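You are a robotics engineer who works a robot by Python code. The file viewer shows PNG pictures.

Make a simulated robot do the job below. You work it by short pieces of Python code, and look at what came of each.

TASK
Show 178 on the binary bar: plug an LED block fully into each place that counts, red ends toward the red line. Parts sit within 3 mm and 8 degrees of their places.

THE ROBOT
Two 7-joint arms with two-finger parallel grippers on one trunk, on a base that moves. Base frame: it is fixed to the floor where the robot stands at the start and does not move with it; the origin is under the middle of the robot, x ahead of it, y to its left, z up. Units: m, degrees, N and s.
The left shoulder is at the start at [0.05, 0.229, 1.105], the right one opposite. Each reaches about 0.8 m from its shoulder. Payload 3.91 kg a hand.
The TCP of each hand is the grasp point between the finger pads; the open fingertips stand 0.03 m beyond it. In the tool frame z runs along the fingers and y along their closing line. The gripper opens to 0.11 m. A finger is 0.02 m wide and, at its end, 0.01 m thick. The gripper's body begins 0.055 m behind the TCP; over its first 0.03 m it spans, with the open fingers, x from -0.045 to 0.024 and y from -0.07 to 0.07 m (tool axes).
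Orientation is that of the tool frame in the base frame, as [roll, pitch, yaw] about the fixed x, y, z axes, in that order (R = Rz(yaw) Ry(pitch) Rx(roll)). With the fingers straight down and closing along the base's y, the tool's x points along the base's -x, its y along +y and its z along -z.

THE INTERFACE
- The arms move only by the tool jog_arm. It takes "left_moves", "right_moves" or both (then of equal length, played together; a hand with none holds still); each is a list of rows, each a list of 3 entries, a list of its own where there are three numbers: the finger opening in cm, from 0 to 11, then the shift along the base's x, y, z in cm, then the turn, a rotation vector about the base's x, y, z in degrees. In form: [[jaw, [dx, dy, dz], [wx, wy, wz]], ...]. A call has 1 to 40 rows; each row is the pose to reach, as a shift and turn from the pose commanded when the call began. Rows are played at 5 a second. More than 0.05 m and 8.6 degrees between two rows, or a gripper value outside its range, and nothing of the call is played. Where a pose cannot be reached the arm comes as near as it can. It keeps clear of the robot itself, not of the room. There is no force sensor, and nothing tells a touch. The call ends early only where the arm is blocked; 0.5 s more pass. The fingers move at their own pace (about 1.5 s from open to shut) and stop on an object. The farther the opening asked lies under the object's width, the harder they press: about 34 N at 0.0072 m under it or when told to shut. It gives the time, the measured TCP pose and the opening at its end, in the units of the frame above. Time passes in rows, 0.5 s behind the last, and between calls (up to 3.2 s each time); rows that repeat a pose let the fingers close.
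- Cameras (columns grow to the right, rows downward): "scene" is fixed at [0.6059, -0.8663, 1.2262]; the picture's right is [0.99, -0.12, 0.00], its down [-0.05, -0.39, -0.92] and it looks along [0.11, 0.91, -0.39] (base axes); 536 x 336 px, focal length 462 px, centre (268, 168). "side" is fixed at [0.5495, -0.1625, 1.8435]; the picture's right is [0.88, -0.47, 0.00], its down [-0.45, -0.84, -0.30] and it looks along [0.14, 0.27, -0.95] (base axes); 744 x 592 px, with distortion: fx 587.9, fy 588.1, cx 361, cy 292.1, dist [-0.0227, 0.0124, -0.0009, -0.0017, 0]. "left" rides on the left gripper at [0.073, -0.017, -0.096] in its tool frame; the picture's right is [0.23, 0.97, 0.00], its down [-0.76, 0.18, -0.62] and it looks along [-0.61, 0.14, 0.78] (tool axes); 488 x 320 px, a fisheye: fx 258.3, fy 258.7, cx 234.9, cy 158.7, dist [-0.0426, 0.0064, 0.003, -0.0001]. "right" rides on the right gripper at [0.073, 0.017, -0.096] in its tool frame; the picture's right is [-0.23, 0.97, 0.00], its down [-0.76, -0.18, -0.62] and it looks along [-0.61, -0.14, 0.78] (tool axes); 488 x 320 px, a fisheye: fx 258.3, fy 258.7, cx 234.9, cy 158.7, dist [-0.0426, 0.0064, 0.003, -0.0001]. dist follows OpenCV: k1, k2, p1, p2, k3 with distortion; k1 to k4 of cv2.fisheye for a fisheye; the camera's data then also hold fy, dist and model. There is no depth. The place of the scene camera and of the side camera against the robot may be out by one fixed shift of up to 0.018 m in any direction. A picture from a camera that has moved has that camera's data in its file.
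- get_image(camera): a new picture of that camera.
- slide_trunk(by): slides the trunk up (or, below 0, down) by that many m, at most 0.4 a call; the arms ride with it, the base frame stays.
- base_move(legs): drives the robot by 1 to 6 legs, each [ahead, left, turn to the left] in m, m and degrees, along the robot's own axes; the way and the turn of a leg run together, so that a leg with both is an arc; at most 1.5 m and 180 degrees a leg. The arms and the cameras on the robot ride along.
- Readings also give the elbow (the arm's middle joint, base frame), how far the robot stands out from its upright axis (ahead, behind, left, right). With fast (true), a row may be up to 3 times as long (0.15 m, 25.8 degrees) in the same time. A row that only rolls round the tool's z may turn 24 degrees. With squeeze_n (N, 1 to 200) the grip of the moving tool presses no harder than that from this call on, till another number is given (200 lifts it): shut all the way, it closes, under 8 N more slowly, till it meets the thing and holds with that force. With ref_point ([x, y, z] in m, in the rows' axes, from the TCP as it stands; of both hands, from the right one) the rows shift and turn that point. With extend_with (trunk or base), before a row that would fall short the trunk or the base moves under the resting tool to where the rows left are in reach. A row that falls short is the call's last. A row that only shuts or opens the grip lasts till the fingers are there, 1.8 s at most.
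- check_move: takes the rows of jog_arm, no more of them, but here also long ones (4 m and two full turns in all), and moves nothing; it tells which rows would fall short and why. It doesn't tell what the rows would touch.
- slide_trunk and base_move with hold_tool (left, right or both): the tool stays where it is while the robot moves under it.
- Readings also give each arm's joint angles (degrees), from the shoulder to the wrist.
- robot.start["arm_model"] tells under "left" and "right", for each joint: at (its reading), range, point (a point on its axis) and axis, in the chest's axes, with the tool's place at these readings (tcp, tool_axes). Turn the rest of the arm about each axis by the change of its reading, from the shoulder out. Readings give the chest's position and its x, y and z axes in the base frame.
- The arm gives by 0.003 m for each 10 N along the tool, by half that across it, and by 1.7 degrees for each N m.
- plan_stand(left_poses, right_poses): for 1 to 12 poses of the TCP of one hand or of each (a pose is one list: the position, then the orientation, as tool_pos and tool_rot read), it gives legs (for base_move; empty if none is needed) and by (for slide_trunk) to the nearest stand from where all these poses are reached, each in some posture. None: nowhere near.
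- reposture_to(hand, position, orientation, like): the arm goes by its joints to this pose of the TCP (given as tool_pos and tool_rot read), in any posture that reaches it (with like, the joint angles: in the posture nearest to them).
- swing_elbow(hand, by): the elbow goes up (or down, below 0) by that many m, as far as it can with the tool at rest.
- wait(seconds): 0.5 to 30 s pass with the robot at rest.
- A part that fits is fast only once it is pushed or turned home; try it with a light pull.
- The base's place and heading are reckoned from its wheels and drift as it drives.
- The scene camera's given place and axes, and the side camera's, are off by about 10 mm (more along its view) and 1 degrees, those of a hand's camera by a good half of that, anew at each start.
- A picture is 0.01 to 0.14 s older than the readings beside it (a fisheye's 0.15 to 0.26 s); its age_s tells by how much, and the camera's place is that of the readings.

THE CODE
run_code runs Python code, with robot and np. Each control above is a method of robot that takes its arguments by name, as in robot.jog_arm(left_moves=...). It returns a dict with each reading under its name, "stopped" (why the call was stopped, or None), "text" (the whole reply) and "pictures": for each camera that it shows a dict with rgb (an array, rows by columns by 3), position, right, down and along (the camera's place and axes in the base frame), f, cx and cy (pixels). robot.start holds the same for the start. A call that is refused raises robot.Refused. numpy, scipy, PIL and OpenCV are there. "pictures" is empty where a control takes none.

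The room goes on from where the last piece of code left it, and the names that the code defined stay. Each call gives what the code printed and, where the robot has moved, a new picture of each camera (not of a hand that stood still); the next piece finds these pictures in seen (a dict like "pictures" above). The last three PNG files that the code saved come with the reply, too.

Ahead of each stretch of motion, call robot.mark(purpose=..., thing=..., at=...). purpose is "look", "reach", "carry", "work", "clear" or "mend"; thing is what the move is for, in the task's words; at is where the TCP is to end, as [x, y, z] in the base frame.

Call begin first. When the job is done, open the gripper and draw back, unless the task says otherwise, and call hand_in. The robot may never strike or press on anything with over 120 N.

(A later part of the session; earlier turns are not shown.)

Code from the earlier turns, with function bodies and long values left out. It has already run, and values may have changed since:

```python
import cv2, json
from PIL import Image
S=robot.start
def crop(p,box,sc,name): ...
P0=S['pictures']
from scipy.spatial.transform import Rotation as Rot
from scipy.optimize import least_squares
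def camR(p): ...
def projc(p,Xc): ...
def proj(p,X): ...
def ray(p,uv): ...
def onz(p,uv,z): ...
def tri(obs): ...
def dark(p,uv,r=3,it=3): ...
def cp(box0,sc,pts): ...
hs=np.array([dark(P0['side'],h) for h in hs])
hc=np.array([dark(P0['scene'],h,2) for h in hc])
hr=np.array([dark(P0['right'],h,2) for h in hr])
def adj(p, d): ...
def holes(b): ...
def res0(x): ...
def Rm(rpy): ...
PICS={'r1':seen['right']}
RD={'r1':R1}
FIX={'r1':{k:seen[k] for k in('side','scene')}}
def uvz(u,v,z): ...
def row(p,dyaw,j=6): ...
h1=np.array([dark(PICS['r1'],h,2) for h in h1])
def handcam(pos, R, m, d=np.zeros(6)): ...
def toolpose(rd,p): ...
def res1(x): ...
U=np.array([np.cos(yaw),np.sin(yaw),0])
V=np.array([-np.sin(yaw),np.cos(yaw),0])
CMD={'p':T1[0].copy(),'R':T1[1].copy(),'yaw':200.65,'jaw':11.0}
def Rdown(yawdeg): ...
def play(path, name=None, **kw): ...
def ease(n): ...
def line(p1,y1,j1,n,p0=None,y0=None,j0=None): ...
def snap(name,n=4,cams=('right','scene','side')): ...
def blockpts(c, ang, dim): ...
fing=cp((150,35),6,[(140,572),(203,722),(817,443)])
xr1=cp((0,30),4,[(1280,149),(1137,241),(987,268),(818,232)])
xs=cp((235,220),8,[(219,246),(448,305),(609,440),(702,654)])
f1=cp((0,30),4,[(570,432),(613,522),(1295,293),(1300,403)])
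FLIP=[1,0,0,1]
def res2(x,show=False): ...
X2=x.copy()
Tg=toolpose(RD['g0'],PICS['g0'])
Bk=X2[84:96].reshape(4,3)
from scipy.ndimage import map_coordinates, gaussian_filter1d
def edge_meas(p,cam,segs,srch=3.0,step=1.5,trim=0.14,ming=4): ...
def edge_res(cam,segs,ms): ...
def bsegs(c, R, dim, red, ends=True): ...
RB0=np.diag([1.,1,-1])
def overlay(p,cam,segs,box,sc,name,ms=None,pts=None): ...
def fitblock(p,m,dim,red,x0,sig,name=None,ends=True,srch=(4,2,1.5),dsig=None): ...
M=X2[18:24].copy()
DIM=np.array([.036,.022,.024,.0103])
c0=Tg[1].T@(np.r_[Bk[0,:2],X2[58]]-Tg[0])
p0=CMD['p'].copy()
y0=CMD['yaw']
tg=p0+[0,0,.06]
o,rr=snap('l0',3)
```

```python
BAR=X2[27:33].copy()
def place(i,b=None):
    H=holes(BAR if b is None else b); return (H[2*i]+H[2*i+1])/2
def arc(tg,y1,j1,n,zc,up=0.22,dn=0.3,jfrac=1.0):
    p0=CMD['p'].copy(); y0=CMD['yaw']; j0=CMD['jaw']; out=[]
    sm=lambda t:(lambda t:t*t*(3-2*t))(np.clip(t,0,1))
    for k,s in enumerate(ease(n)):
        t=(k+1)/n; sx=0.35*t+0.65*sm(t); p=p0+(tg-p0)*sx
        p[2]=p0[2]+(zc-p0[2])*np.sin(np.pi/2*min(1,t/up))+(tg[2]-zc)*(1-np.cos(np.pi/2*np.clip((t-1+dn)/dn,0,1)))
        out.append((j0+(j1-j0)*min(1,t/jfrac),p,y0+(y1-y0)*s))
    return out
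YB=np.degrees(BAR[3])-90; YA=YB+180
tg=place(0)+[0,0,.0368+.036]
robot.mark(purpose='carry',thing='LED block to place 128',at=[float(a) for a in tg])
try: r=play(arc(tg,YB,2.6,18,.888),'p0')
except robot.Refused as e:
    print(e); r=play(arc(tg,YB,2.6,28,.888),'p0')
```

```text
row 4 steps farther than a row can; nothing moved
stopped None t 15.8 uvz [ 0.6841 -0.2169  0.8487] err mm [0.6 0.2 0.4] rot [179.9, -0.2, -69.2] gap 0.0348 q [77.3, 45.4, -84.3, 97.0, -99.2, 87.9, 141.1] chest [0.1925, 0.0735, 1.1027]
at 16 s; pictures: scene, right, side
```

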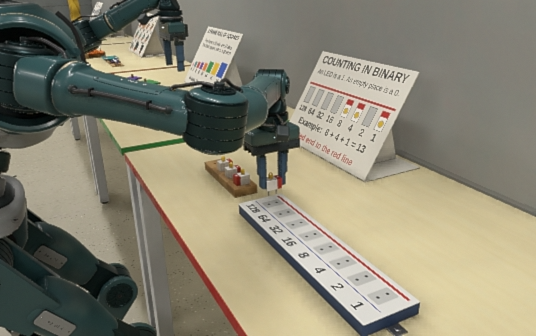

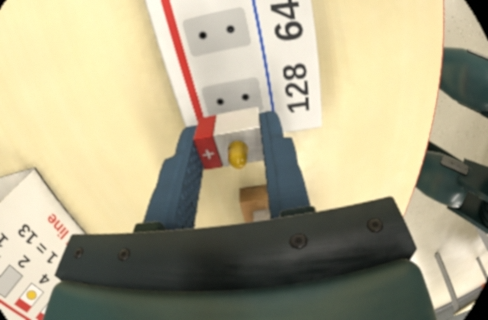

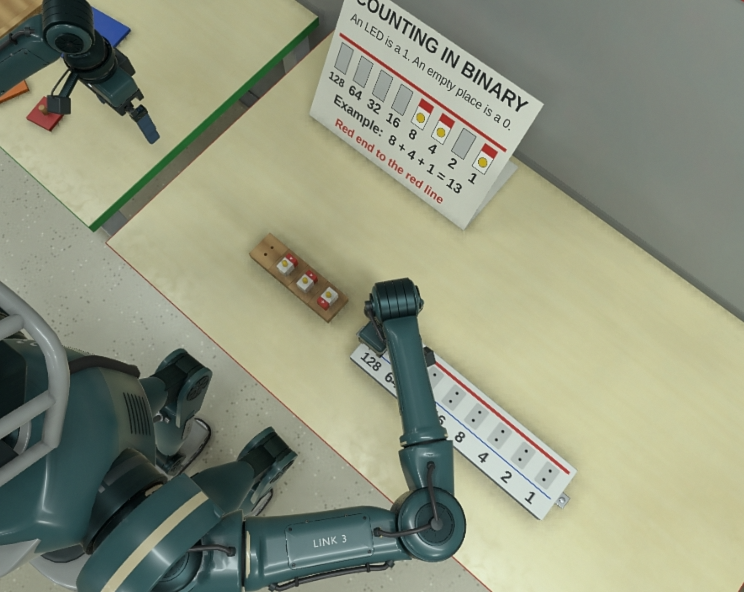

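```python
o,rr=snap('p0',4)
def lin(p):
    if 'lin' not in p: p['lin']=255*(p.get('f32',p['rgb'].astype(float))/255)**2.2
    return {'f32':p['lin'],'rgb':p['rgb']}
def darkl(p,uv,r):
    # subpixel centre of a dark disc in linear light, with a planar background
    g=lin(p)['f32'].mean(2); uv=np.array(uv,float); R=int(np.ceil(r))+2
    for _ in range(4):
        u0,v0=np.round(uv).astype(int); yy,xx=np.mgrid[max(v0-R,0):v0+R+1,u0-R:u0+R+1]; pa=g[yy,xx]
        d=np.hypot(xx-uv[0],yy-uv[1]); ring=(d>r)&(d<r+1.5); A=np.stack([np.ones_like(d),xx-uv[0],yy-uv[1]],-1)
        bg=A@np.linalg.lstsq(A[ring],pa[ring],rcond=None)[0]; w=1-pa/bg; w=np.clip((w-0.2*w.max())/(0.55*w.max()),0,1)*(d<=r)
        uv=np.array([(w*xx).sum(),(w*yy).sum()])/w.sum()
    return uv
Tp=toolpose(RD['p0'],PICS['p0']); print(Tp[0]-CMD['p'],Rot.from_matrix(Tp[1]).as_euler('xyz',degrees=True))
cpm=handcam(*Tp,M); pr=proj(cpm,holes(BAR)[:4]); hp=np.array([darkl(PICS['p0'],q,6) for q in [(246,97),(220,101),(230,29),(203,35)]]); print(pr,hp)
print((onz(cpm,hp,BAR[2])-holes(BAR)[:4])@np.c_[U,V]*1000)
b=fitblock(lin(PICS['p0']),M,DIM,-1,np.r_[0,0,.0368,0,0,0],[.003,.003,.001,.005,.005,.03],dsig=[.001]*4)
b=fitblock(lin(PICS['l0']),M,DIM,-1,np.r_[0,0,.0368,0,0,0],[.003,.003,.001,.005,.005,.03],dsig=[.001]*4)
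b=fitblock(lin(PICS['g0']),M,DIM,-1,np.r_[0,0,.0368,0,0,0],[.003,.003,.001,.005,.005,.03],dsig=[.001]*4)
crop(PICS['p0'],(140,0,330,190),6,'a.png'); crop(o['scene'],(235,140,325,230),11,'b.png')
# bar print geometry from the side camera
cs_=adj(P0['side'],X2[:6]); od=X2[59:62]
def old(X,od=od): return (X-[.2,.07,0])@Rm([0,0,np.degrees(od[2])]).T+[.2+od[0],.07+od[1],0]
Ub=np.array([np.cos(BAR[3]),np.sin(BAR[3]),0]); Vb=np.array([-Ub[1],Ub[0],0])
uu,vv=np.meshgrid(np.arange(-.08,.05,.0002),np.arange(.05,-.15,-.0002))
uv=proj(cs_,old(BAR[:3]+uu.ravel()[:,None]*Ub+vv.ravel()[:,None]*Vb)).astype(np.float32).reshape(*uu.shape,2)
Image.fromarray(cv2.remap(P0['side']['rgb'],uv[...,0],uv[...,1],cv2.INTER_CUBIC)).save('c.png')
```

```text
[-0.0003 -0.0001  0.0002] [179.9561  -0.1502 -69.161 ]
[[245.2177  99.7425]
 [220.0572 104.7722]
 [228.7244  31.8288]
 [201.0618  38.4517]] [[244.9842  96.6842]
 [219.788  101.2991]
 [230.0178  28.8143]
 [202.3582  34.92  ]]
[[-0.3372 -2.4537]
 [-0.5161 -2.8144]
 [-1.3103 -1.8779]
 [-1.4946 -2.2071]]
block in tool mm [-0.31 -0.47 37.07] deg [0.09 1.04 0.61] dim [34.84 21.83 23.13 11.02] rms 0.38 per edge [-0.2, 0.04, -0.28, -0.01, -0.06, 0.12, -0.12, 0.09, -0.47, 0.2, 0.95, -0.41]
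block in tool mm [-0.29 -0.5  37.02] deg [-0.1   0.07  0.5 ] dim [35.09 21.64 23.54 11.2 ] rms 0.38 per edge [-0.26, 0.07, -0.19, 0.02, -0.07, 0.16, -0.14, 0.1, -0.07, 0.89, 0.94, -0.44]
block in tool mm [-0.19 -1.31 36.57] deg [-0.02  0.    0.19] dim [38.18 21.47 23.35 14.14] rms 0.29 per edge [-0.01, -0.29, 0.0, -0.12, 0.33, -0.17, 0.12, -0.03, 0.41, -0.2]
at 16 s; pictures: a.png, b.png, c.png
```

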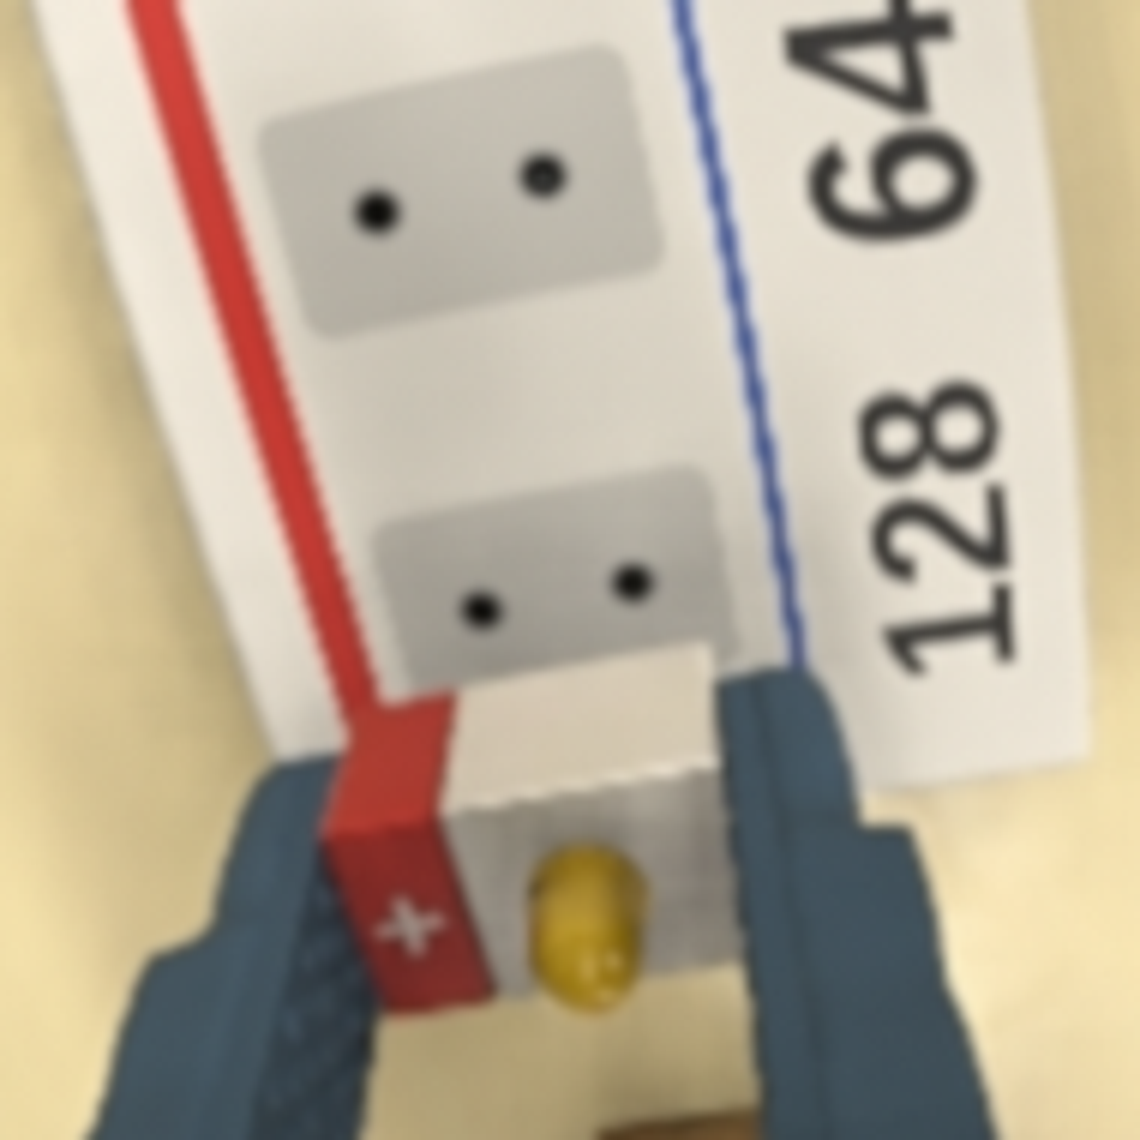

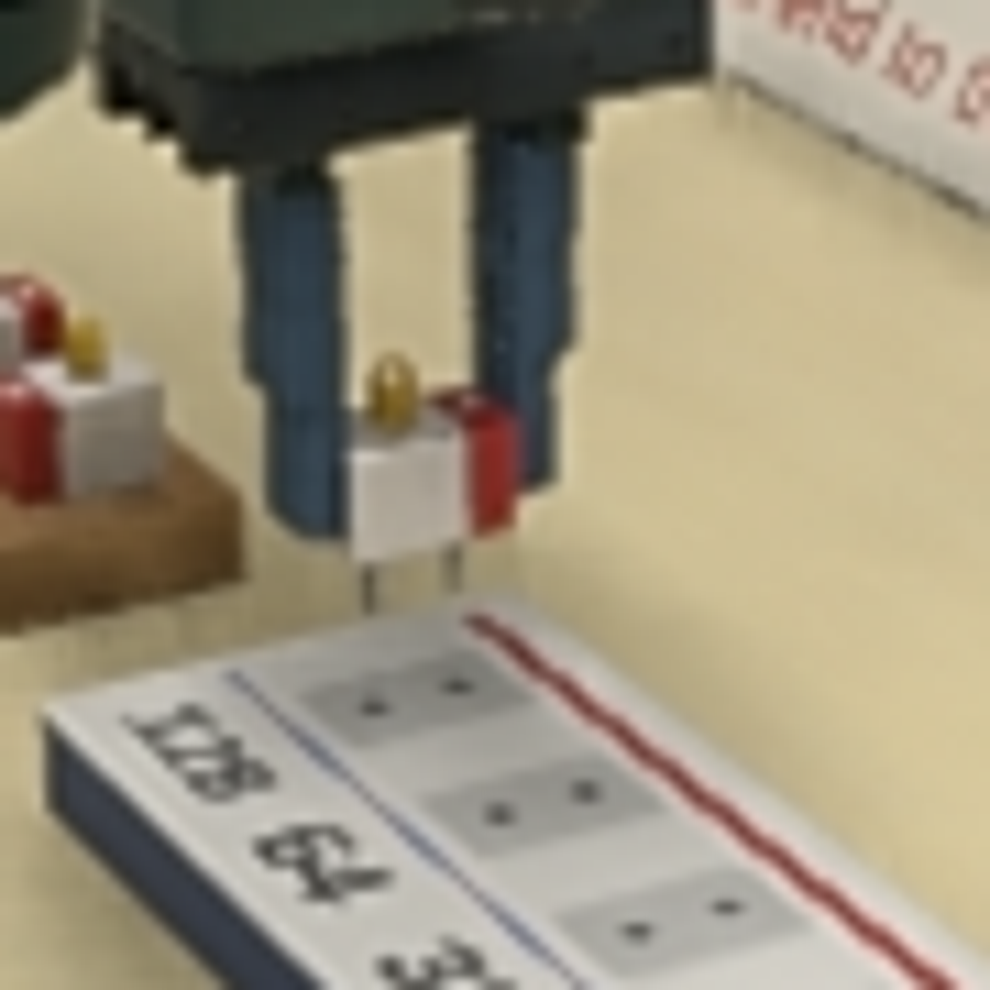

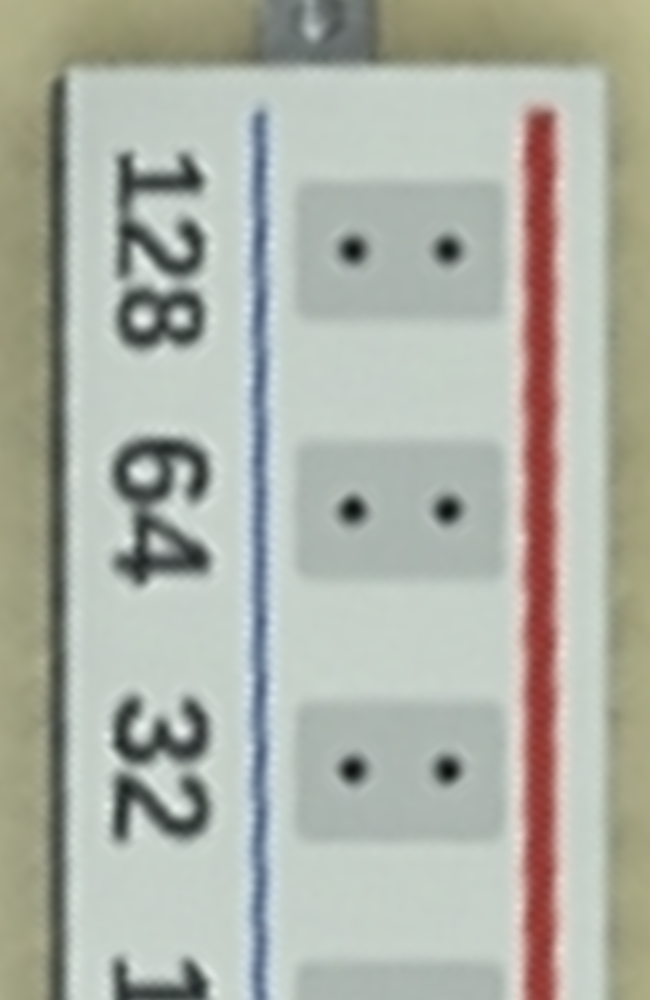

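```python
PICS['r0']=P0['right']; RD['r0']=S
def frame(b):
    u=np.array([np.cos(b[3]),np.sin(b[3]),0]); v=np.array([-u[1],u[0],0]); o=np.array(b[:3])
    return lambda a,c,h=0:o+u*a+v*c+np.array([0,0,h])
def bholes(b,idx): 
    f=frame(b); return np.array([f((-.0095,.0095)[k%2],-.052*(k//2)) for k in idx])
def barsegs(P,spec):
    f=frame(P['bar']); pu,pv,r0,r1=P['print']; sg=[]
    for kind,i in spec:
        v=-.052*i if not isinstance(i,tuple) else 0
        if kind=='+v': sg.append((f(-pu,v+pv),f(pu,v+pv)))
        if kind=='-v': sg.append((f(-pu,v-pv),f(pu,v-pv)))
        if kind=='u': sg+=[(f(-pu,v-pv),f(-pu,v+pv),(.2,.8)),(f(pu,v-pv),f(pu,v+pv),(.2,.8))]
        if kind=='red': sg+=[(f(r0,i[0]),f(r0,i[1]),(0,1)),(f(r1,i[0]),f(r1,i[1]),(0,1))]
    return sg
def holdsegs(P,spec):
    f=frame(P['hold']); hw=P['hdim'][0]; sg=[]
    for kind,a,b in spec:
        if kind=='-u': sg.append((f(-hw,a),f(-hw,b),(0,1)))
        if kind=='+u': sg.append((f(hw,a),f(hw,b),(0,1)))
    return sg
def blocksegs(P,i,side,keep,where='hold'):
    # block i standing in the holder, seen from the +V (side=1) or -V (side=-1) side
    d=P['blk%d'%i]; b=P['hold']; c=frame(b)(d[0],-.052*i+d[1]); a=b[3]+d[2]
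    u=np.array([np.cos(a),np.sin(a),0]); v=np.array([-u[1],u[0],0])
    sg=bsegs(c,np.c_[v*side,u*side,[0,0,1]],P['dim'],(-1 if FLIP[i] else 1)*side); return [sg[k] for k in keep]
def heldsegs(P,key,red,keep):
    x=P[key]; sg=bsegs(x[:3],Rot.from_rotvec(x[3:6]).as_matrix()@RB0,P['dim'],red); return [sg[k] for k in keep]
PAR={};PRI={}
def par(k,v,sig,mean=None):
    PAR[k]=np.array(v,float); PRI[k]=(np.array(v if mean is None else mean,float),np.broadcast_to(np.array(sig,float),PAR[k].shape))
par('m',M,[.004]*3+[.008]*3,np.zeros(6)); par('bar',BAR[:4],[.02,.02,.02,.05]); par('print',[.021,.014,.025,.031],.0003)
par('hold',np.r_[Bk[0,:2],X2[58],BAR[3]],[.02,.02,.02,.05]); par('hdim',[.03],.001); par('dim',[.0355,.0215,.0235,.011],.001)
for i in range(4): par('blk%d'%i,[0,0,0],[.0004,.0004,.015])
par('side',X2[:6],[.012]*3+[.012]*3,np.zeros(6)); par('scene',X2[6:12],[.012]*3+[.012]*3,np.zeros(6)); par('od',X2[59:62],[.004,.004,.008],np.zeros(3)); par('fing',[.001,.0095,.03],[.001,.001,.001],[0,.01,.03])
TP={}
def addpic(n):
    TP[n]=toolpose(RD[n],PICS[n]); par('d_'+n,np.zeros(6),[.0005]*3+[.0015]*3)
def cam(P,n):
    if n=='tool': return handcam(np.zeros(3),np.eye(3),P['m'])
    if n in('side','scene'): return adj(P0[n],P[n])
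    return handcam(*TP[n],P['m'],P['d_'+n])
PTS=[];EDG=[]
def addpts(n,fn,uv,sig): PTS.append((n,fn,np.array(uv,float),sig))
def addedg(n,pic,fn,sig=0.7): EDG.append({'n':n,'pic':pic,'fn':fn,'sig':sig,'ms':None})
def measure(e,s,P=None):
    P=PAR if P is None else P
    e['ms']=edge_meas(lin(e['pic']),cam(P,e['n']),e['fn'](P),s,step=2.0,ming=1.0)
def solve(free=None,srch=(),only=None,quiet=False):
    keys=list(PAR) if free is None else free
    for s in list(srch) or [None]:
        E=[e for e in EDG if only is None or only(e['n'],e)]; Q=[q for q in PTS if only is None or only(q[0],None)]
        for e in E:
            if s is not None and not e.get('done'): measure(e,s)
        E=[e for e in E if e['ms']]
        sz=np.cumsum([0]+[len(PAR[k]) for k in keys])
        def un(x): return {**PAR,**{k:x[sz[i]:sz[i+1]] for i,k in enumerate(keys)}}
        def res(x):
            P=un(x); cc={}; 
            def C(n):
                if n not in cc: cc[n]=cam(P,n)
                return cc[n]
            r=[((proj(C(n),fn(P))-uv)/sg).ravel() for n,fn,uv,sg in Q]
            for e in E:
                z=edge_res(C(e['n']),e['fn'](P),e['ms'])/e['sig']; r.append(z/(1+z*z)**.25)
            return np.concatenate(r+[(P[k]-PRI[k][0])/PRI[k][1] for k in keys])
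        so=least_squares(res,np.concatenate([PAR[k] for k in keys]),x_scale=0.001,max_nfev=8); PAR.update(un(so.x))
    cov=np.linalg.inv(so.jac.T@so.jac); sd=np.sqrt(np.diag(cov))
    if not quiet:
        print('chi2',2*so.cost,len(so.fun))
        for i,k in enumerate(keys): print(k,(PAR[k]*1000).round(2),'+-',(sd[sz[i]:sz[i+1]]*1000).round(2))
    return so
for n in('r0','r1','h0','g0','c0','l0','p0'): addpic(n)
addpts('side',lambda P:old(bholes(P['bar'],range(16)),P['od']),hs,.15); addpts('scene',lambda P:old(bholes(P['bar'],range(16)),P['od']),hc,.15)
addpts('r0',lambda P:old(bholes(P['bar'],range(5)),P['od']),hr,.25); addpts('r1',lambda P:bholes(P['bar'],range(16)),h1,.15)
addpts('p0',lambda P:bholes(P['bar'],range(4)),hp,.15)
def cross(P,i):
    d=P['blk%d'%i]; a=(P['dim'][0]-P['dim'][3])/2*(-1 if FLIP[i] else 1); return frame(P['hold'])(d[0]+a,-.052*i+d[1]+a*d[2],P['dim'][2])
addpts('r1',lambda P:np.array([cross(P,i) for i in range(4)]),xr1,.5); addpts('side',lambda P:old(np.array([cross(P,i) for i in range(4)]),P['od']),xs,.5)
hl=np.array([darkl(PICS['l0'],q,6) for q in cp((160,35),6,[(379,346),(517,318)])]); addpts('l0',lambda P:bholes(P['hold'],[0,1]),hl,.15)
hsd=np.array([dark(FIX['p0']['side'],q,2) for q in [(265,255),(272,248)]]); print(hsd,proj(cam(PAR,'side'),old(bholes(PAR['hold'],[0,1]))))
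def fpts(P,g,idx):
    o,hw,zt=P['fing']; g=g/2+o; return np.array([[hw,-g,zt],[-hw,-g,zt],[hw,g,zt],[-hw,g,zt]])[idx]
addpts('tool',lambda P:fpts(P,.0651,[0,1,2]),fing,.6); addpts('tool',lambda P:fpts(P,.11,[0,1,2,3]),f1,.8)
addedg('p0',PICS['p0'],lambda P:barsegs(P,[('+v',1),('-v',1),('u',1),('-v',0),('red',(-.062,.01))]))
ALL=list(range(12))
addedg('h0',PICS['h0'],lambda P:blocksegs(P,0,1,ALL)+blocksegs(P,1,1,ALL)+blocksegs(P,2,1,ALL)+holdsegs(P,[('-u',.02,-.12),('+u',.02,-.12)]))
addedg('g0',PICS['g0'],lambda P:blocksegs(P,0,1,ALL)+blocksegs(P,1,1,[0,1,2,3,6,8,10])+holdsegs(P,[('-u',.022,.0),('-u',-.03,-.06),('+u',.023,.012)]))
addedg('l0',PICS['l0'],lambda P:blocksegs(P,2,1,[1,3,10,11])+holdsegs(P,[('-u',.022,-.012),('+u',.022,-.018),('-u',-.08,-.13)]))
solve(); PAR['blk0'][:]=0
so=solve(srch=(3,2,1.5))
for e in EDG:
    overlay(e['pic'],cam(PAR,e['n']),e['fn'](PAR),(150,0,320,235),5,e['n']+'.png',e['ms'])
Image.fromarray(np.hstack([np.array(Image.open(n+'.png')) for n in('h0','g0')])).save('a.png');Image.fromarray(np.hstack([np.array(Image.open(n+'.png')) for n in('l0','p0')])).save('b.png')
```

```text
[[265.0552 253.9973]
 [271.5613 247.1866]] [[265.1053 253.832 ]
 [271.7857 247.0289]]
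chi2 76.91640498012777 243
m [ 4.34  5.24 -3.35 11.47 20.48 -8.52] +- [0.73 0.39 1.18 1.66 3.13 2.47]
bar [716.03  39.4  773.29 360.79] +- [0.47 0.43 1.31 2.53]
print [21. 14. 25. 31.] +- [0.3 0.3 0.3 0.3]
hold [599.21 312.1  772.08 362.36] +- [0.48 0.45 1.49 4.86]
hdim [30.] +- [1.]
dim [35.8  21.5  22.97 10.7 ] +- [0.77 1.   0.91 0.77]
blk0 [ 0.08  0.12 -2.15] +- [ 0.38  0.36 14.67]
blk1 [ 0.07 -0.04 -0.65] +- [ 0.36  0.35 14.6 ]
blk2 [0.04 0.06 1.12] +- [ 0.37  0.35 14.59]
blk3 [-0.07  0.06 -0.98] +- [ 0.38  0.35 14.62]
side [ 1.19  2.62  0.64  7.36 -3.22 -7.  ] +- [7.67 5.08 2.18 4.51 7.14 4.41]
scene [-2.21  1.71  3.65 15.66 10.73 -1.09] +- [5.15 1.79 4.25 3.3  6.18 4.71]
od [-2.14 -0.47  1.13] +- [1.71 2.31 3.98]
fing [ 1.04  9.47 30.23] +- [0.3  0.19 0.96]
d_r0 [ 0.04 -0.    0.03 -0.08 -0.19  0.06] +- [0.5  0.5  0.49 1.47 1.45 1.48]
d_r1 [ 0.02 -0.56 -0.1  -0.57  0.18 -4.7 ] +- [0.44 0.4  0.46 1.41 1.41 1.25]
d_h0 [-0.  0.  0.  0.  0.  0.] +- [0.5 0.5 0.5 1.5 1.5 1.5]
d_g0 [ 0.  0.  0.  0. -0.  0.] +- [0.5 0.5 0.5 1.5 1.5 1.5]
d_c0 [ 0. -0.  0. -0.  0. -0.] +- [0.5 0.5 0.5 1.5 1.5 1.5]
d_l0 [ 0.06  0.36 -0.13  0.32 -0.08 -0.08] +- [0.44 0.45 0.49 1.49 1.49 1.49]
d_p0 [-0.12  0.19  0.21 -0.24 -0.19  4.8 ] +- [0.46 0.45 0.45 1.49 1.49 1.29]
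chi2 284.5123245799697 973
m [ 4.31  5.29 -3.41 12.01 20.99 -9.02] +- [0.56 0.37 1.15 1.57 2.33 2.21]
bar [716.03  39.28 773.19 360.62] +- [0.46 0.4  1.23 2.28]
print [21.17 14.06 24.92 31.15] +- [0.11 0.07 0.1  0.1 ]
hold [599.22 312.1  770.94 369.51] +- [0.33 0.4  1.25 2.62]
hdim [30.07] +- [0.12]
dim [35.46 21.11 23.41 11.26] +- [0.17 0.17 0.21 0.11]
blk0 [-0.41 -0.27 -2.7 ] +- [0.11 0.25 5.46]
blk1 [-0.37 -0.02 -8.25] +- [0.13 0.23 7.71]
blk2 [-0.38  0.08  2.17] +- [ 0.16  0.28 10.28]
blk3 [-0.55  0.03 -0.46] +- [ 0.35  0.35 14.62]
side [ 0.83  3.77  0.41  6.34 -3.44 -6.93] +- [7.67 4.97 2.16 4.42 7.13 4.3 ]
scene [-2.19  1.73  3.58 15.64 10.73 -0.86] +- [5.11 1.77 4.23 3.3  6.18 4.63]
od [-2.35 -0.51  1.55] +- [1.57 2.27 3.97]
fing [ 1.06  9.48 30.25] +- [0.27 0.19 0.96]
d_r0 [ 0.04 -0.    0.03 -0.06 -0.21  0.03] +- [0.5  0.5  0.49 1.47 1.44 1.48]
d_r1 [ 0.1  -0.63 -0.24 -0.19  0.28 -5.17] +- [0.41 0.36 0.45 1.36 1.37 1.19]
d_h0 [ 0.41 -0.84 -0.11 -1.   -0.08  0.74] +- [0.29 0.33 0.37 1.41 1.41 1.23]
d_g0 [-0.47  0.55  0.32 -0.31  0.39 -0.66] +- [0.29 0.35 0.36 1.43 1.43 1.32]
d_c0 [ 0.  0.  0. -0.  0. -0.] +- [0.5 0.5 0.5 1.5 1.5 1.5]
d_l0 [ 0.12  0.74 -0.17  1.09 -0.08 -0.84] +- [0.3  0.35 0.39 1.44 1.44 1.26]
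d_p0 [-0.2   0.17  0.17 -0.69 -0.35  6.1 ] +- [0.44 0.44 0.44 1.47 1.48 1.24]
at 16 s; pictures: l0.png, a.png, b.png
```

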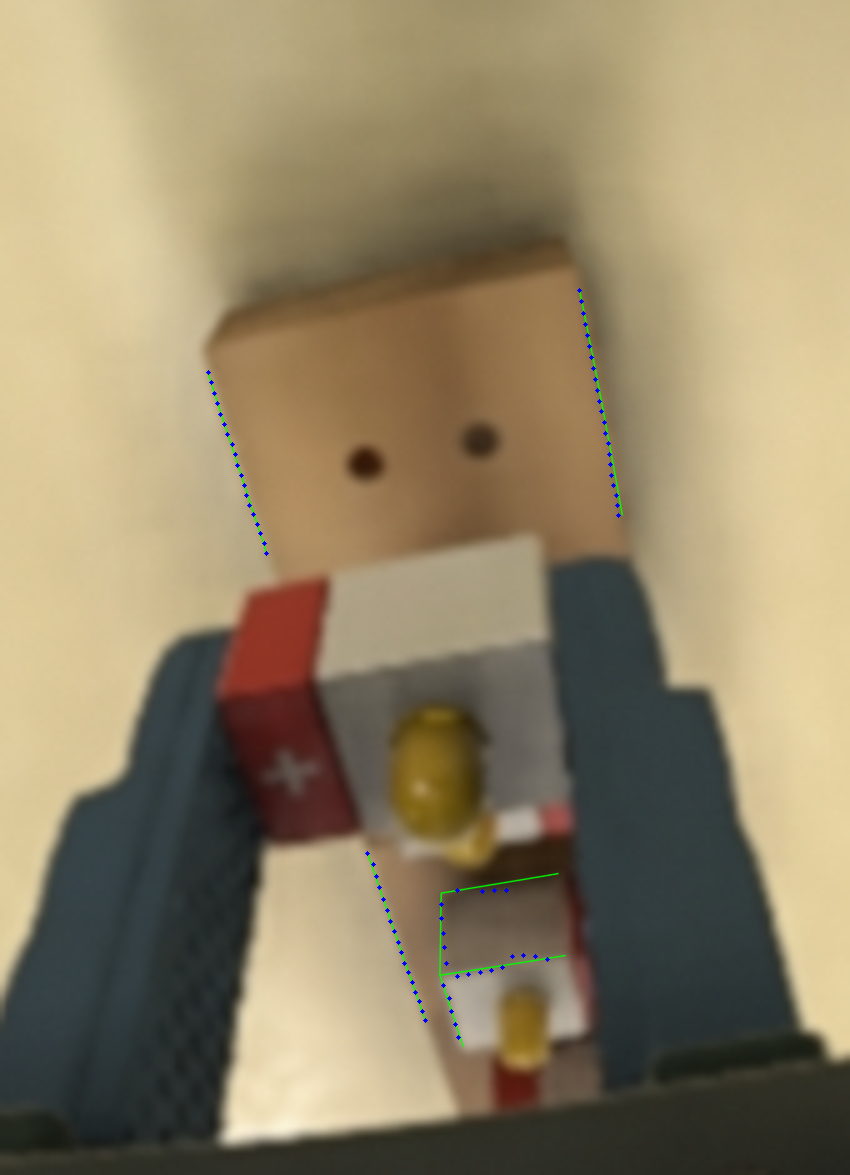

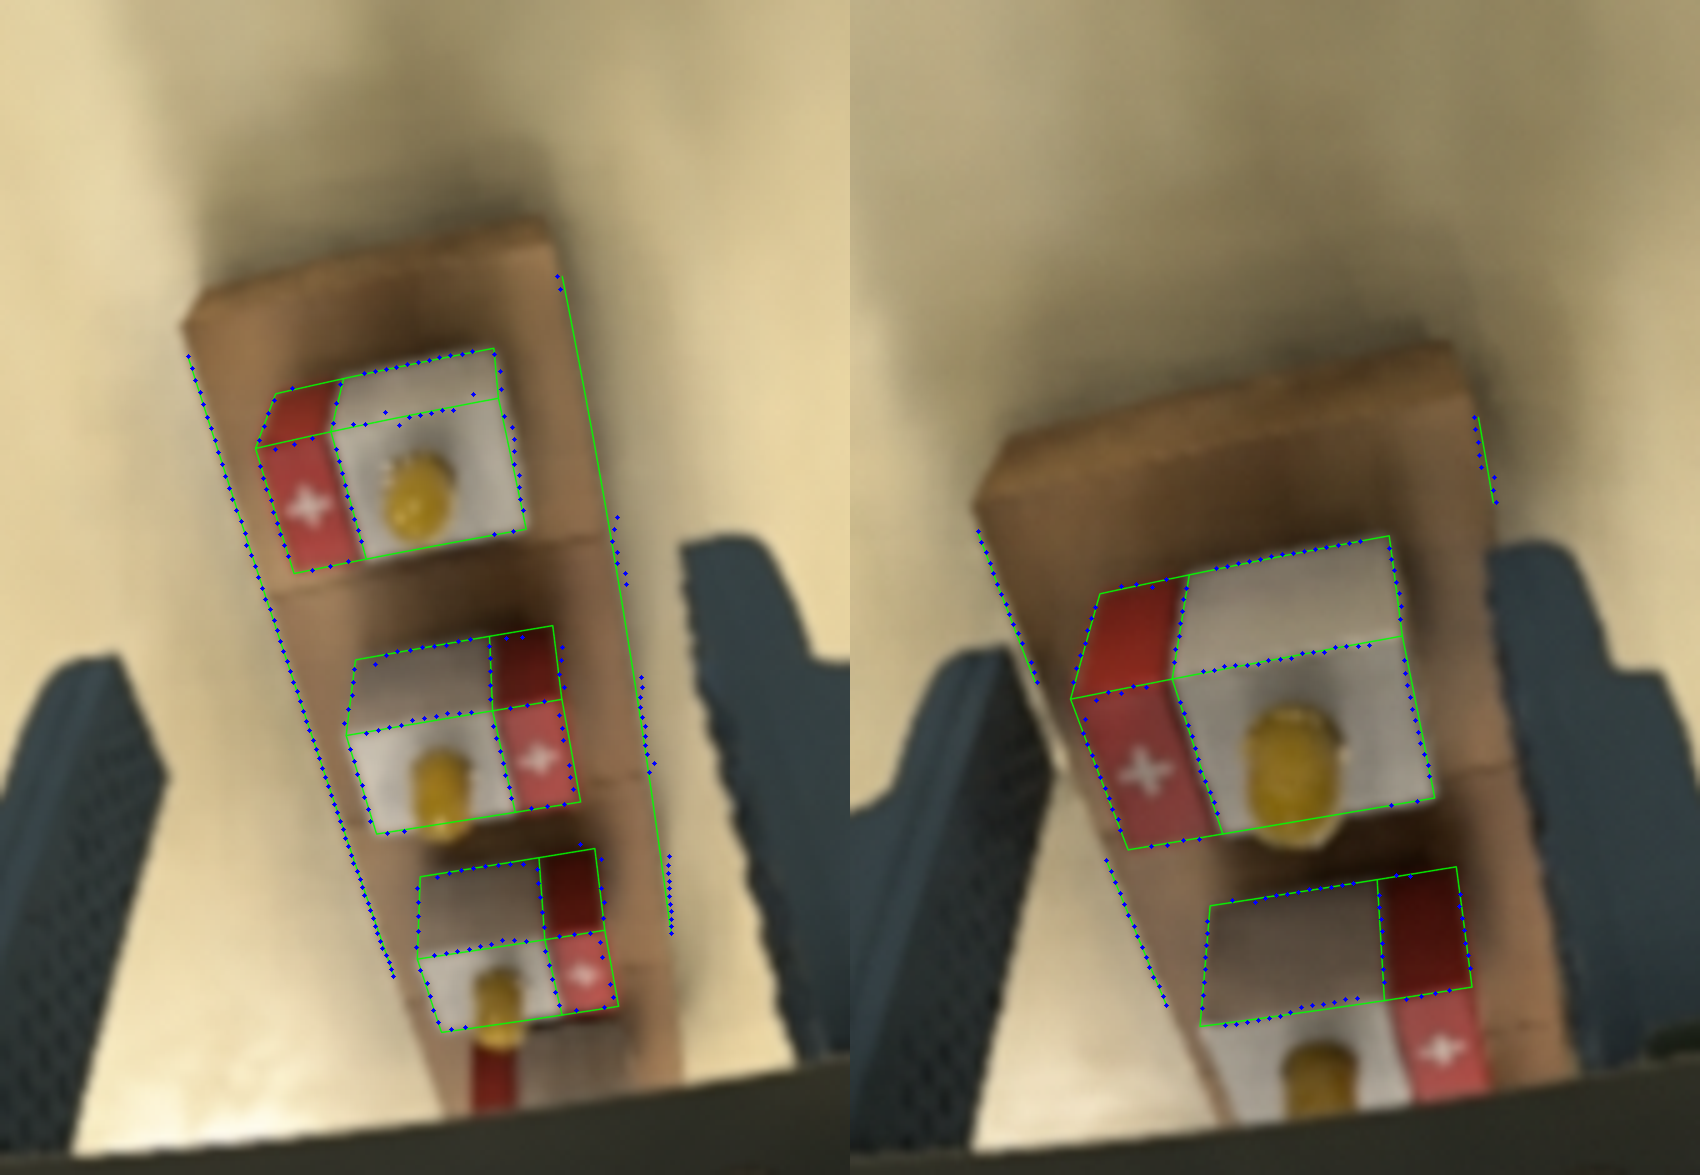

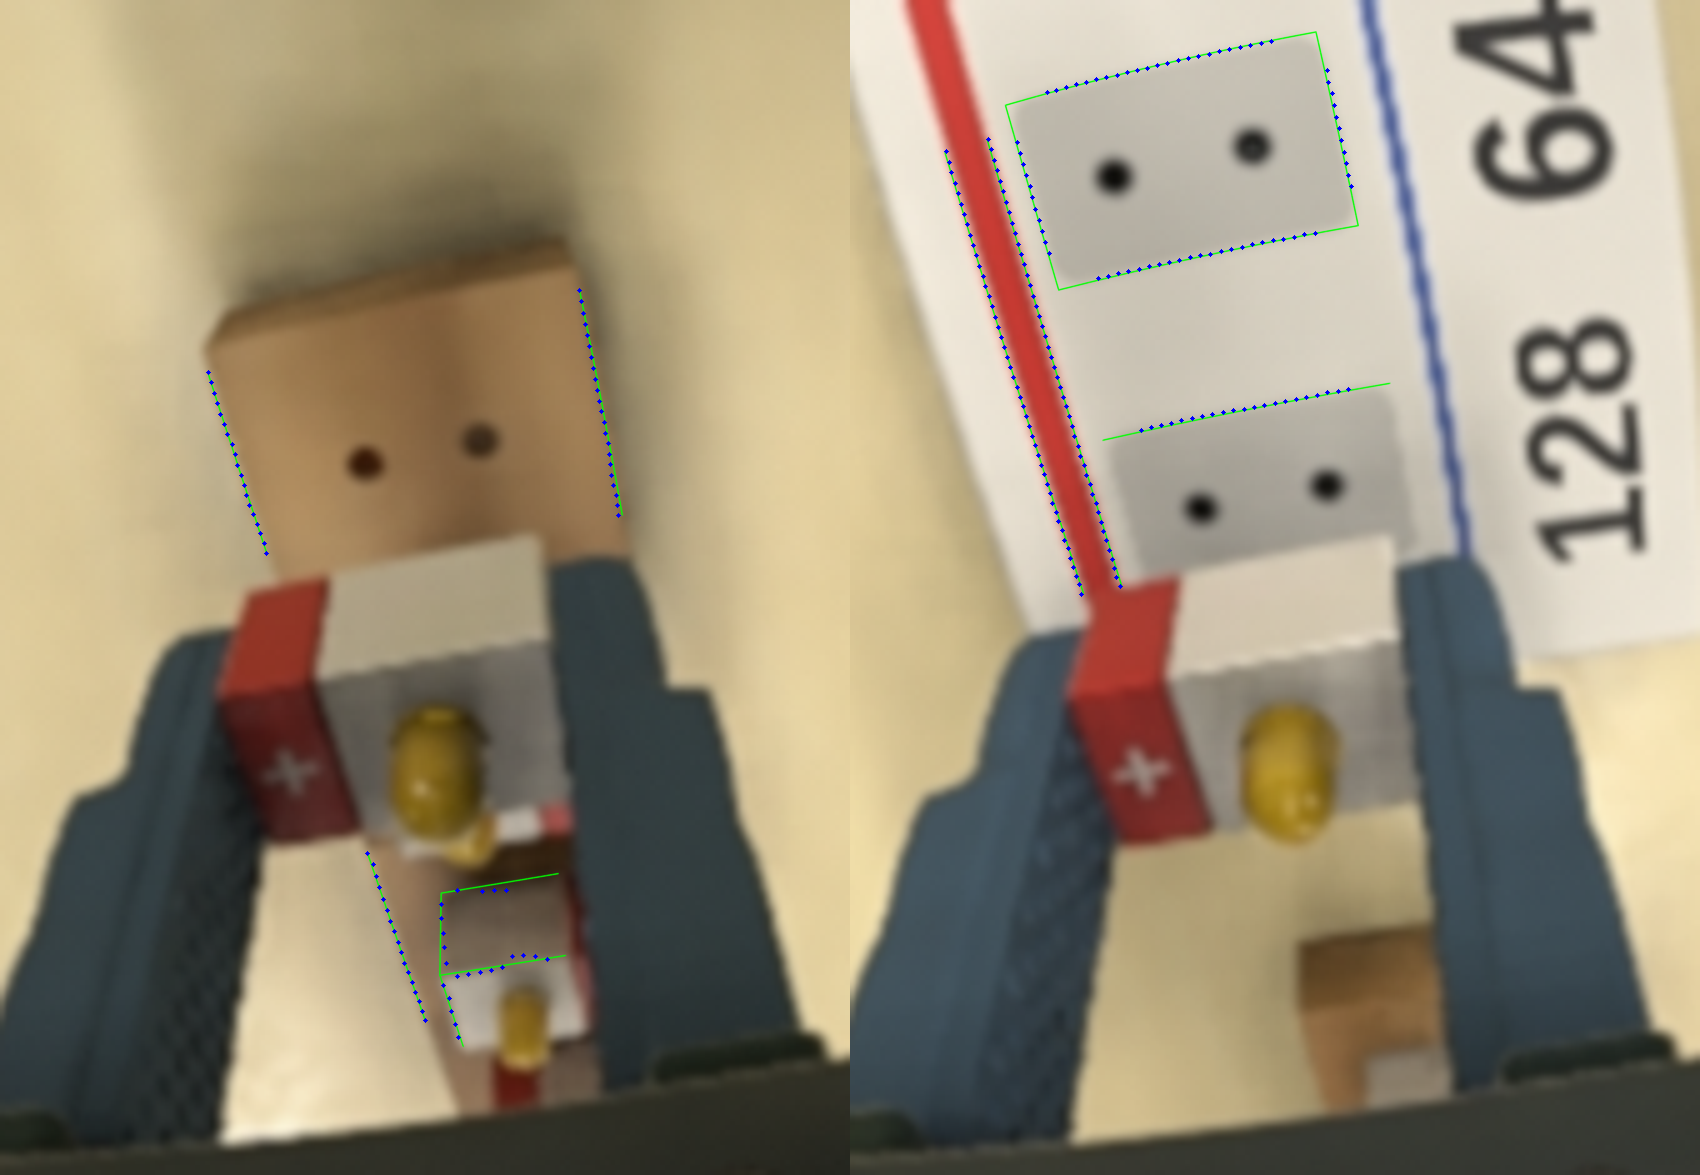

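```python
for n in TP: PRI['d_'+n]=(np.zeros(6),np.array([.0007]*3+[.002,.002,.005]))
PRI['bar']=(PRI['bar'][0],PRI['bar'][1])
par('held0',[0,0,.0368,0,0,0],[.003,.0005,.003,.004,.005,.004])
HK=[0,1,2,3,4,6,7,8,10]
addedg('tool',PICS['l0'],lambda P:heldsegs(P,'held0',-1,HK)); 
addedg('tool',PICS['c0'],lambda P:heldsegs(P,'held0',-1,HK+[5])); 
addedg('c0',PICS['c0'],lambda P:blocksegs(P,1,1,[0,1,3,6,10])+holdsegs(P,[('-u',.022,.008),('+u',.023,.012)]))
def tpose(P,n):
    d=P['d_'+n]; return TP[n][0]+d[:3],Rot.from_rotvec(d[3:]).as_matrix()@TP[n][1]
def intool(P,n,X):
    p,R=tpose(P,n); return (X-p)@R
so=solve(srch=(2,1.5))
for n in('g0','c0'): print(n,'holder holes in tool',intool(PAR,n,bholes(PAR['hold'],[0,1]))*1000)
print('l0',intool(PAR,'l0',bholes(PAR['hold'],[0,1]))*1000)
print('p0',intool(PAR,'p0',bholes(PAR['bar'],[0,1]))*1000)
print('p0 up in tool',tpose(PAR,'p0')[1][2], 'g0',tpose(PAR,'g0')[1][2])
```

```text
chi2 274.34536711587594 1193
m [ 4.67  5.39 -3.08 12.46 18.2  -8.83] +- [0.6  0.41 1.13 1.85 2.51 2.49]
bar [716.09  39.4  773.53 362.07] +- [0.58 0.5  1.24 2.74]
print [21.14 14.05 24.88 31.1 ] +- [0.11 0.07 0.1  0.1 ]
hold [599.39 312.07 771.19 367.75] +- [0.37 0.45 1.2  3.22]
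hdim [29.97] +- [0.12]
dim [35.42 21.16 23.22 11.21] +- [0.16 0.15 0.19 0.09]
blk0 [-0.36 -0.32 -2.86] +- [0.11 0.26 5.55]
blk1 [-0.32 -0.1  -4.45] +- [0.13 0.23 7.39]
blk2 [-0.33 -0.    1.96] +- [ 0.17  0.29 10.34]
blk3 [-0.47  0.02 -0.36] +- [ 0.36  0.35 14.63]
side [ 1.91  5.23  0.65  4.89 -3.41 -6.46] +- [7.7  5.1  2.17 4.49 7.16 4.6 ]
scene [-0.76  1.51  3.92 15.64 10.49 -0.08] +- [5.29 2.15 4.24 3.3  6.19 4.85]
od [-1.54 -0.39  0.96] +- [1.79 2.39 4.44]
fing [ 1.05  9.49 30.35] +- [0.29 0.19 0.92]
d_r0 [ 0.04 -0.01 -0.03 -0.09 -0.05  0.3 ] +- [0.69 0.69 0.67 1.94 1.87 4.41]
d_r1 [ 0.03 -0.75 -0.64 -0.8   0.44 -4.8 ] +- [0.54 0.46 0.6  1.72 1.79 2.67]
d_h0 [ 0.57 -0.93 -0.26 -1.24  0.03  0.17] +- [0.36 0.4  0.46 1.84 1.82 2.66]
d_g0 [-0.26  0.43  0.46 -0.45  0.45 -2.65] +- [0.35 0.41 0.43 1.84 1.85 2.89]
d_c0 [-0.43  0.45  0.21  0.67 -0.02 -1.53] +- [0.36 0.47 0.47 1.97 1.96 3.33]
d_l0 [ 0.26  0.66 -0.29  1.54 -0.06 -2.26] +- [0.38 0.44 0.48 1.9  1.92 2.74]
d_p0 [-0.22  0.13  0.53 -0.3  -0.06 13.04] +- [0.59 0.58 0.57 1.95 1.97 2.87]
held0 [ 0.64 -0.05 35.71 -0.2   2.39  0.05] +- [0.49 0.22 1.19 3.53 3.79 3.32]
g0 holder holes in tool [[ 0.038  -8.9323 36.7698]
 [ 0.2015 10.067  36.753 ]]
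c0 holder holes in tool [[ 0.0439 -8.7785 36.4099]
 [ 0.1856 10.221  36.4089]]
l0 [[ 0.0006 -9.165  95.8541]
 [ 0.1535  9.8343 95.8147]]
p0 [[ 1.3339  9.3387 75.5146]
 [ 1.6129 -9.6593 75.5   ]]
p0 up in tool [ 0.0029  0.0008 -1.    ] g0 [ 0.0042 -0.0009 -1.    ]
at 16 s; pictures: none, as the robot has not moved
```

```python
for e in EDG: e['done']=True
def offset(n,i,pin):
    # world shift and yaw that bring the pin centre (tool coords) onto place i
    p,R=tpose(PAR,n); H=bholes(PAR['bar'],[2*i,2*i+1]); w=p+R@pin; d=H.mean(0)-w
    a=H[1]-H[0]; y=R[:,1]*np.sign(R[:,1]@a); dy=np.degrees(np.arctan2(y[0]*a[1]-y[1]*a[0],y[:2]@a[:2]))
    print(n,'needs du,dv,dz mm',np.round([d@U*1e3,d@V*1e3,d[2]*1e3],2),'dyaw',round(dy,2),'tilt',np.degrees(R[:2,2]).round(2)); return d,dy
PIN=np.array([.0001,.0001,.0365])
d,dy=offset('p0',0,PIN)
p0=CMD['p'].copy(); y0=CMD['yaw']; tg=p0+d+[0,0,.021]
robot.mark(purpose='carry',thing='LED block to place 128',at=[float(a) for a in tg])
path=[]
for s in ease(4):
    p=p0+(tg-p0)*s; k=min(1,1.6*s); p[:2]=(p0+(tg-p0)*k)[:2]; path.append((2.6,p,y0+dy*k))
r=play(path,'q0')
```

```text
p0 needs du,dv,dz mm [  0.25  -1.48 -39.  ] dyaw -0.84 tilt [ 0.02 -0.17]
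stopped None t 17.3 uvz [ 0.6845 -0.2173  0.8301] err mm [ 0.4  1.2 -0.2] rot [179.8, -0.1, -69.7] gap 0.0348 q [76.2, 45.3, -86.1, 96.1, -100.3, 85.2, 141.2] chest [0.1921, 0.074, 1.1019]
at 17 s; pictures: scene, right, side
```

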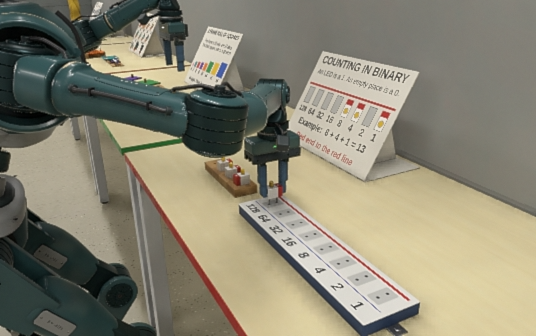

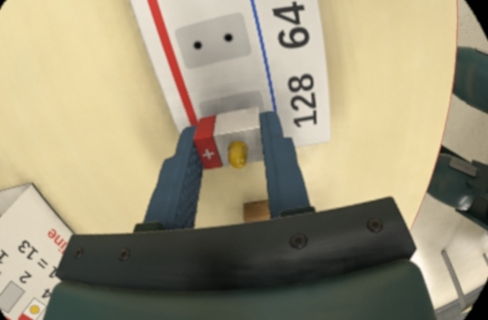

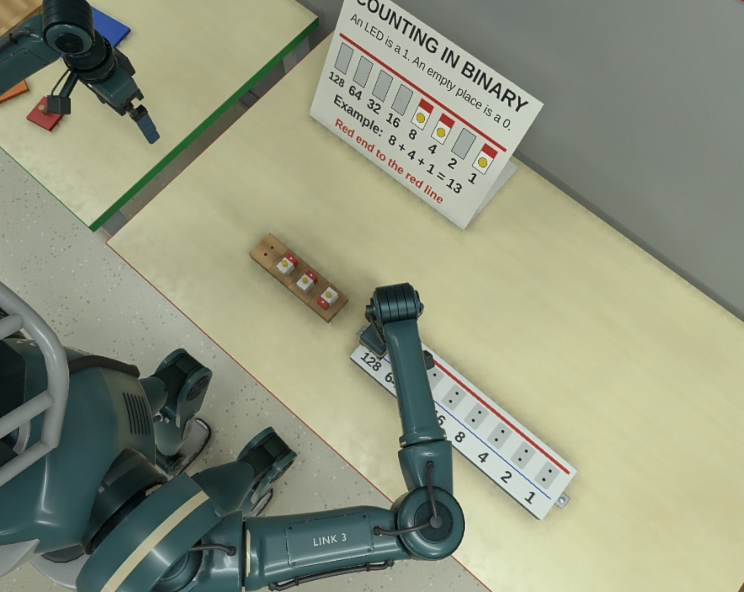

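```python
o,rr=snap('q0',4); addpic('q0'); PRI['d_q0']=PRI['d_p0']; PAR['d_q0']=PAR['d_p0'].copy()
print(TP['q0'][0]-CMD['p'])
pr=proj(cam(PAR,'q0'),bholes(PAR['bar'],[2,3])); hq=np.array([darkl(PICS['q0'],q,6.5) for q in pr]); print(pr,hq)
addpts('q0',lambda P:bholes(P['bar'],[2,3]),hq,.15)
addedg('q0',PICS['q0'],lambda P:barsegs(P,[('+v',1),('-v',1),('u',1),('-v',0),('red',(-.062,-.003))]))
solve(['d_q0'],only=lambda n,e:n=='q0'); solve(['d_q0'],srch=(2,1.5),only=lambda n,e:n=='q0'); d,dy=offset('q0',0,PIN)
e=EDG[-1]; overlay(e['pic'],cam(PAR,'q0'),e['fn'](PAR),(140,0,330,190),6,'a.png',e['ms'],bholes(PAR['bar'],range(4)))
crop(o['scene'],(245,160,305,220),16,'b.png')
```

```text
[ 0.0001  0.0002 -0.0001]
[[229.6441  34.7526]
 [199.1547  41.7745]] [[227.9479  37.206 ]
 [197.3126  44.8833]]
chi2 5.692694557547355 10
d_q0 [-0.21 -1.22 -0.73 -0.31  0.31 -2.75] +- [0.22 0.18 0.57 1.98 1.97 3.94]
chi2 12.667992773913072 191
d_q0 [-0.14 -1.08 -1.13  0.17  0.92 -3.24] +- [0.15 0.13 0.25 1.94 1.93 2.04]
q0 needs du,dv,dz mm [ -0.     0.94 -19.07] dyaw 0.57 tilt [-0.14 -0.13]
at 17 s; pictures: a.png, b.png
```

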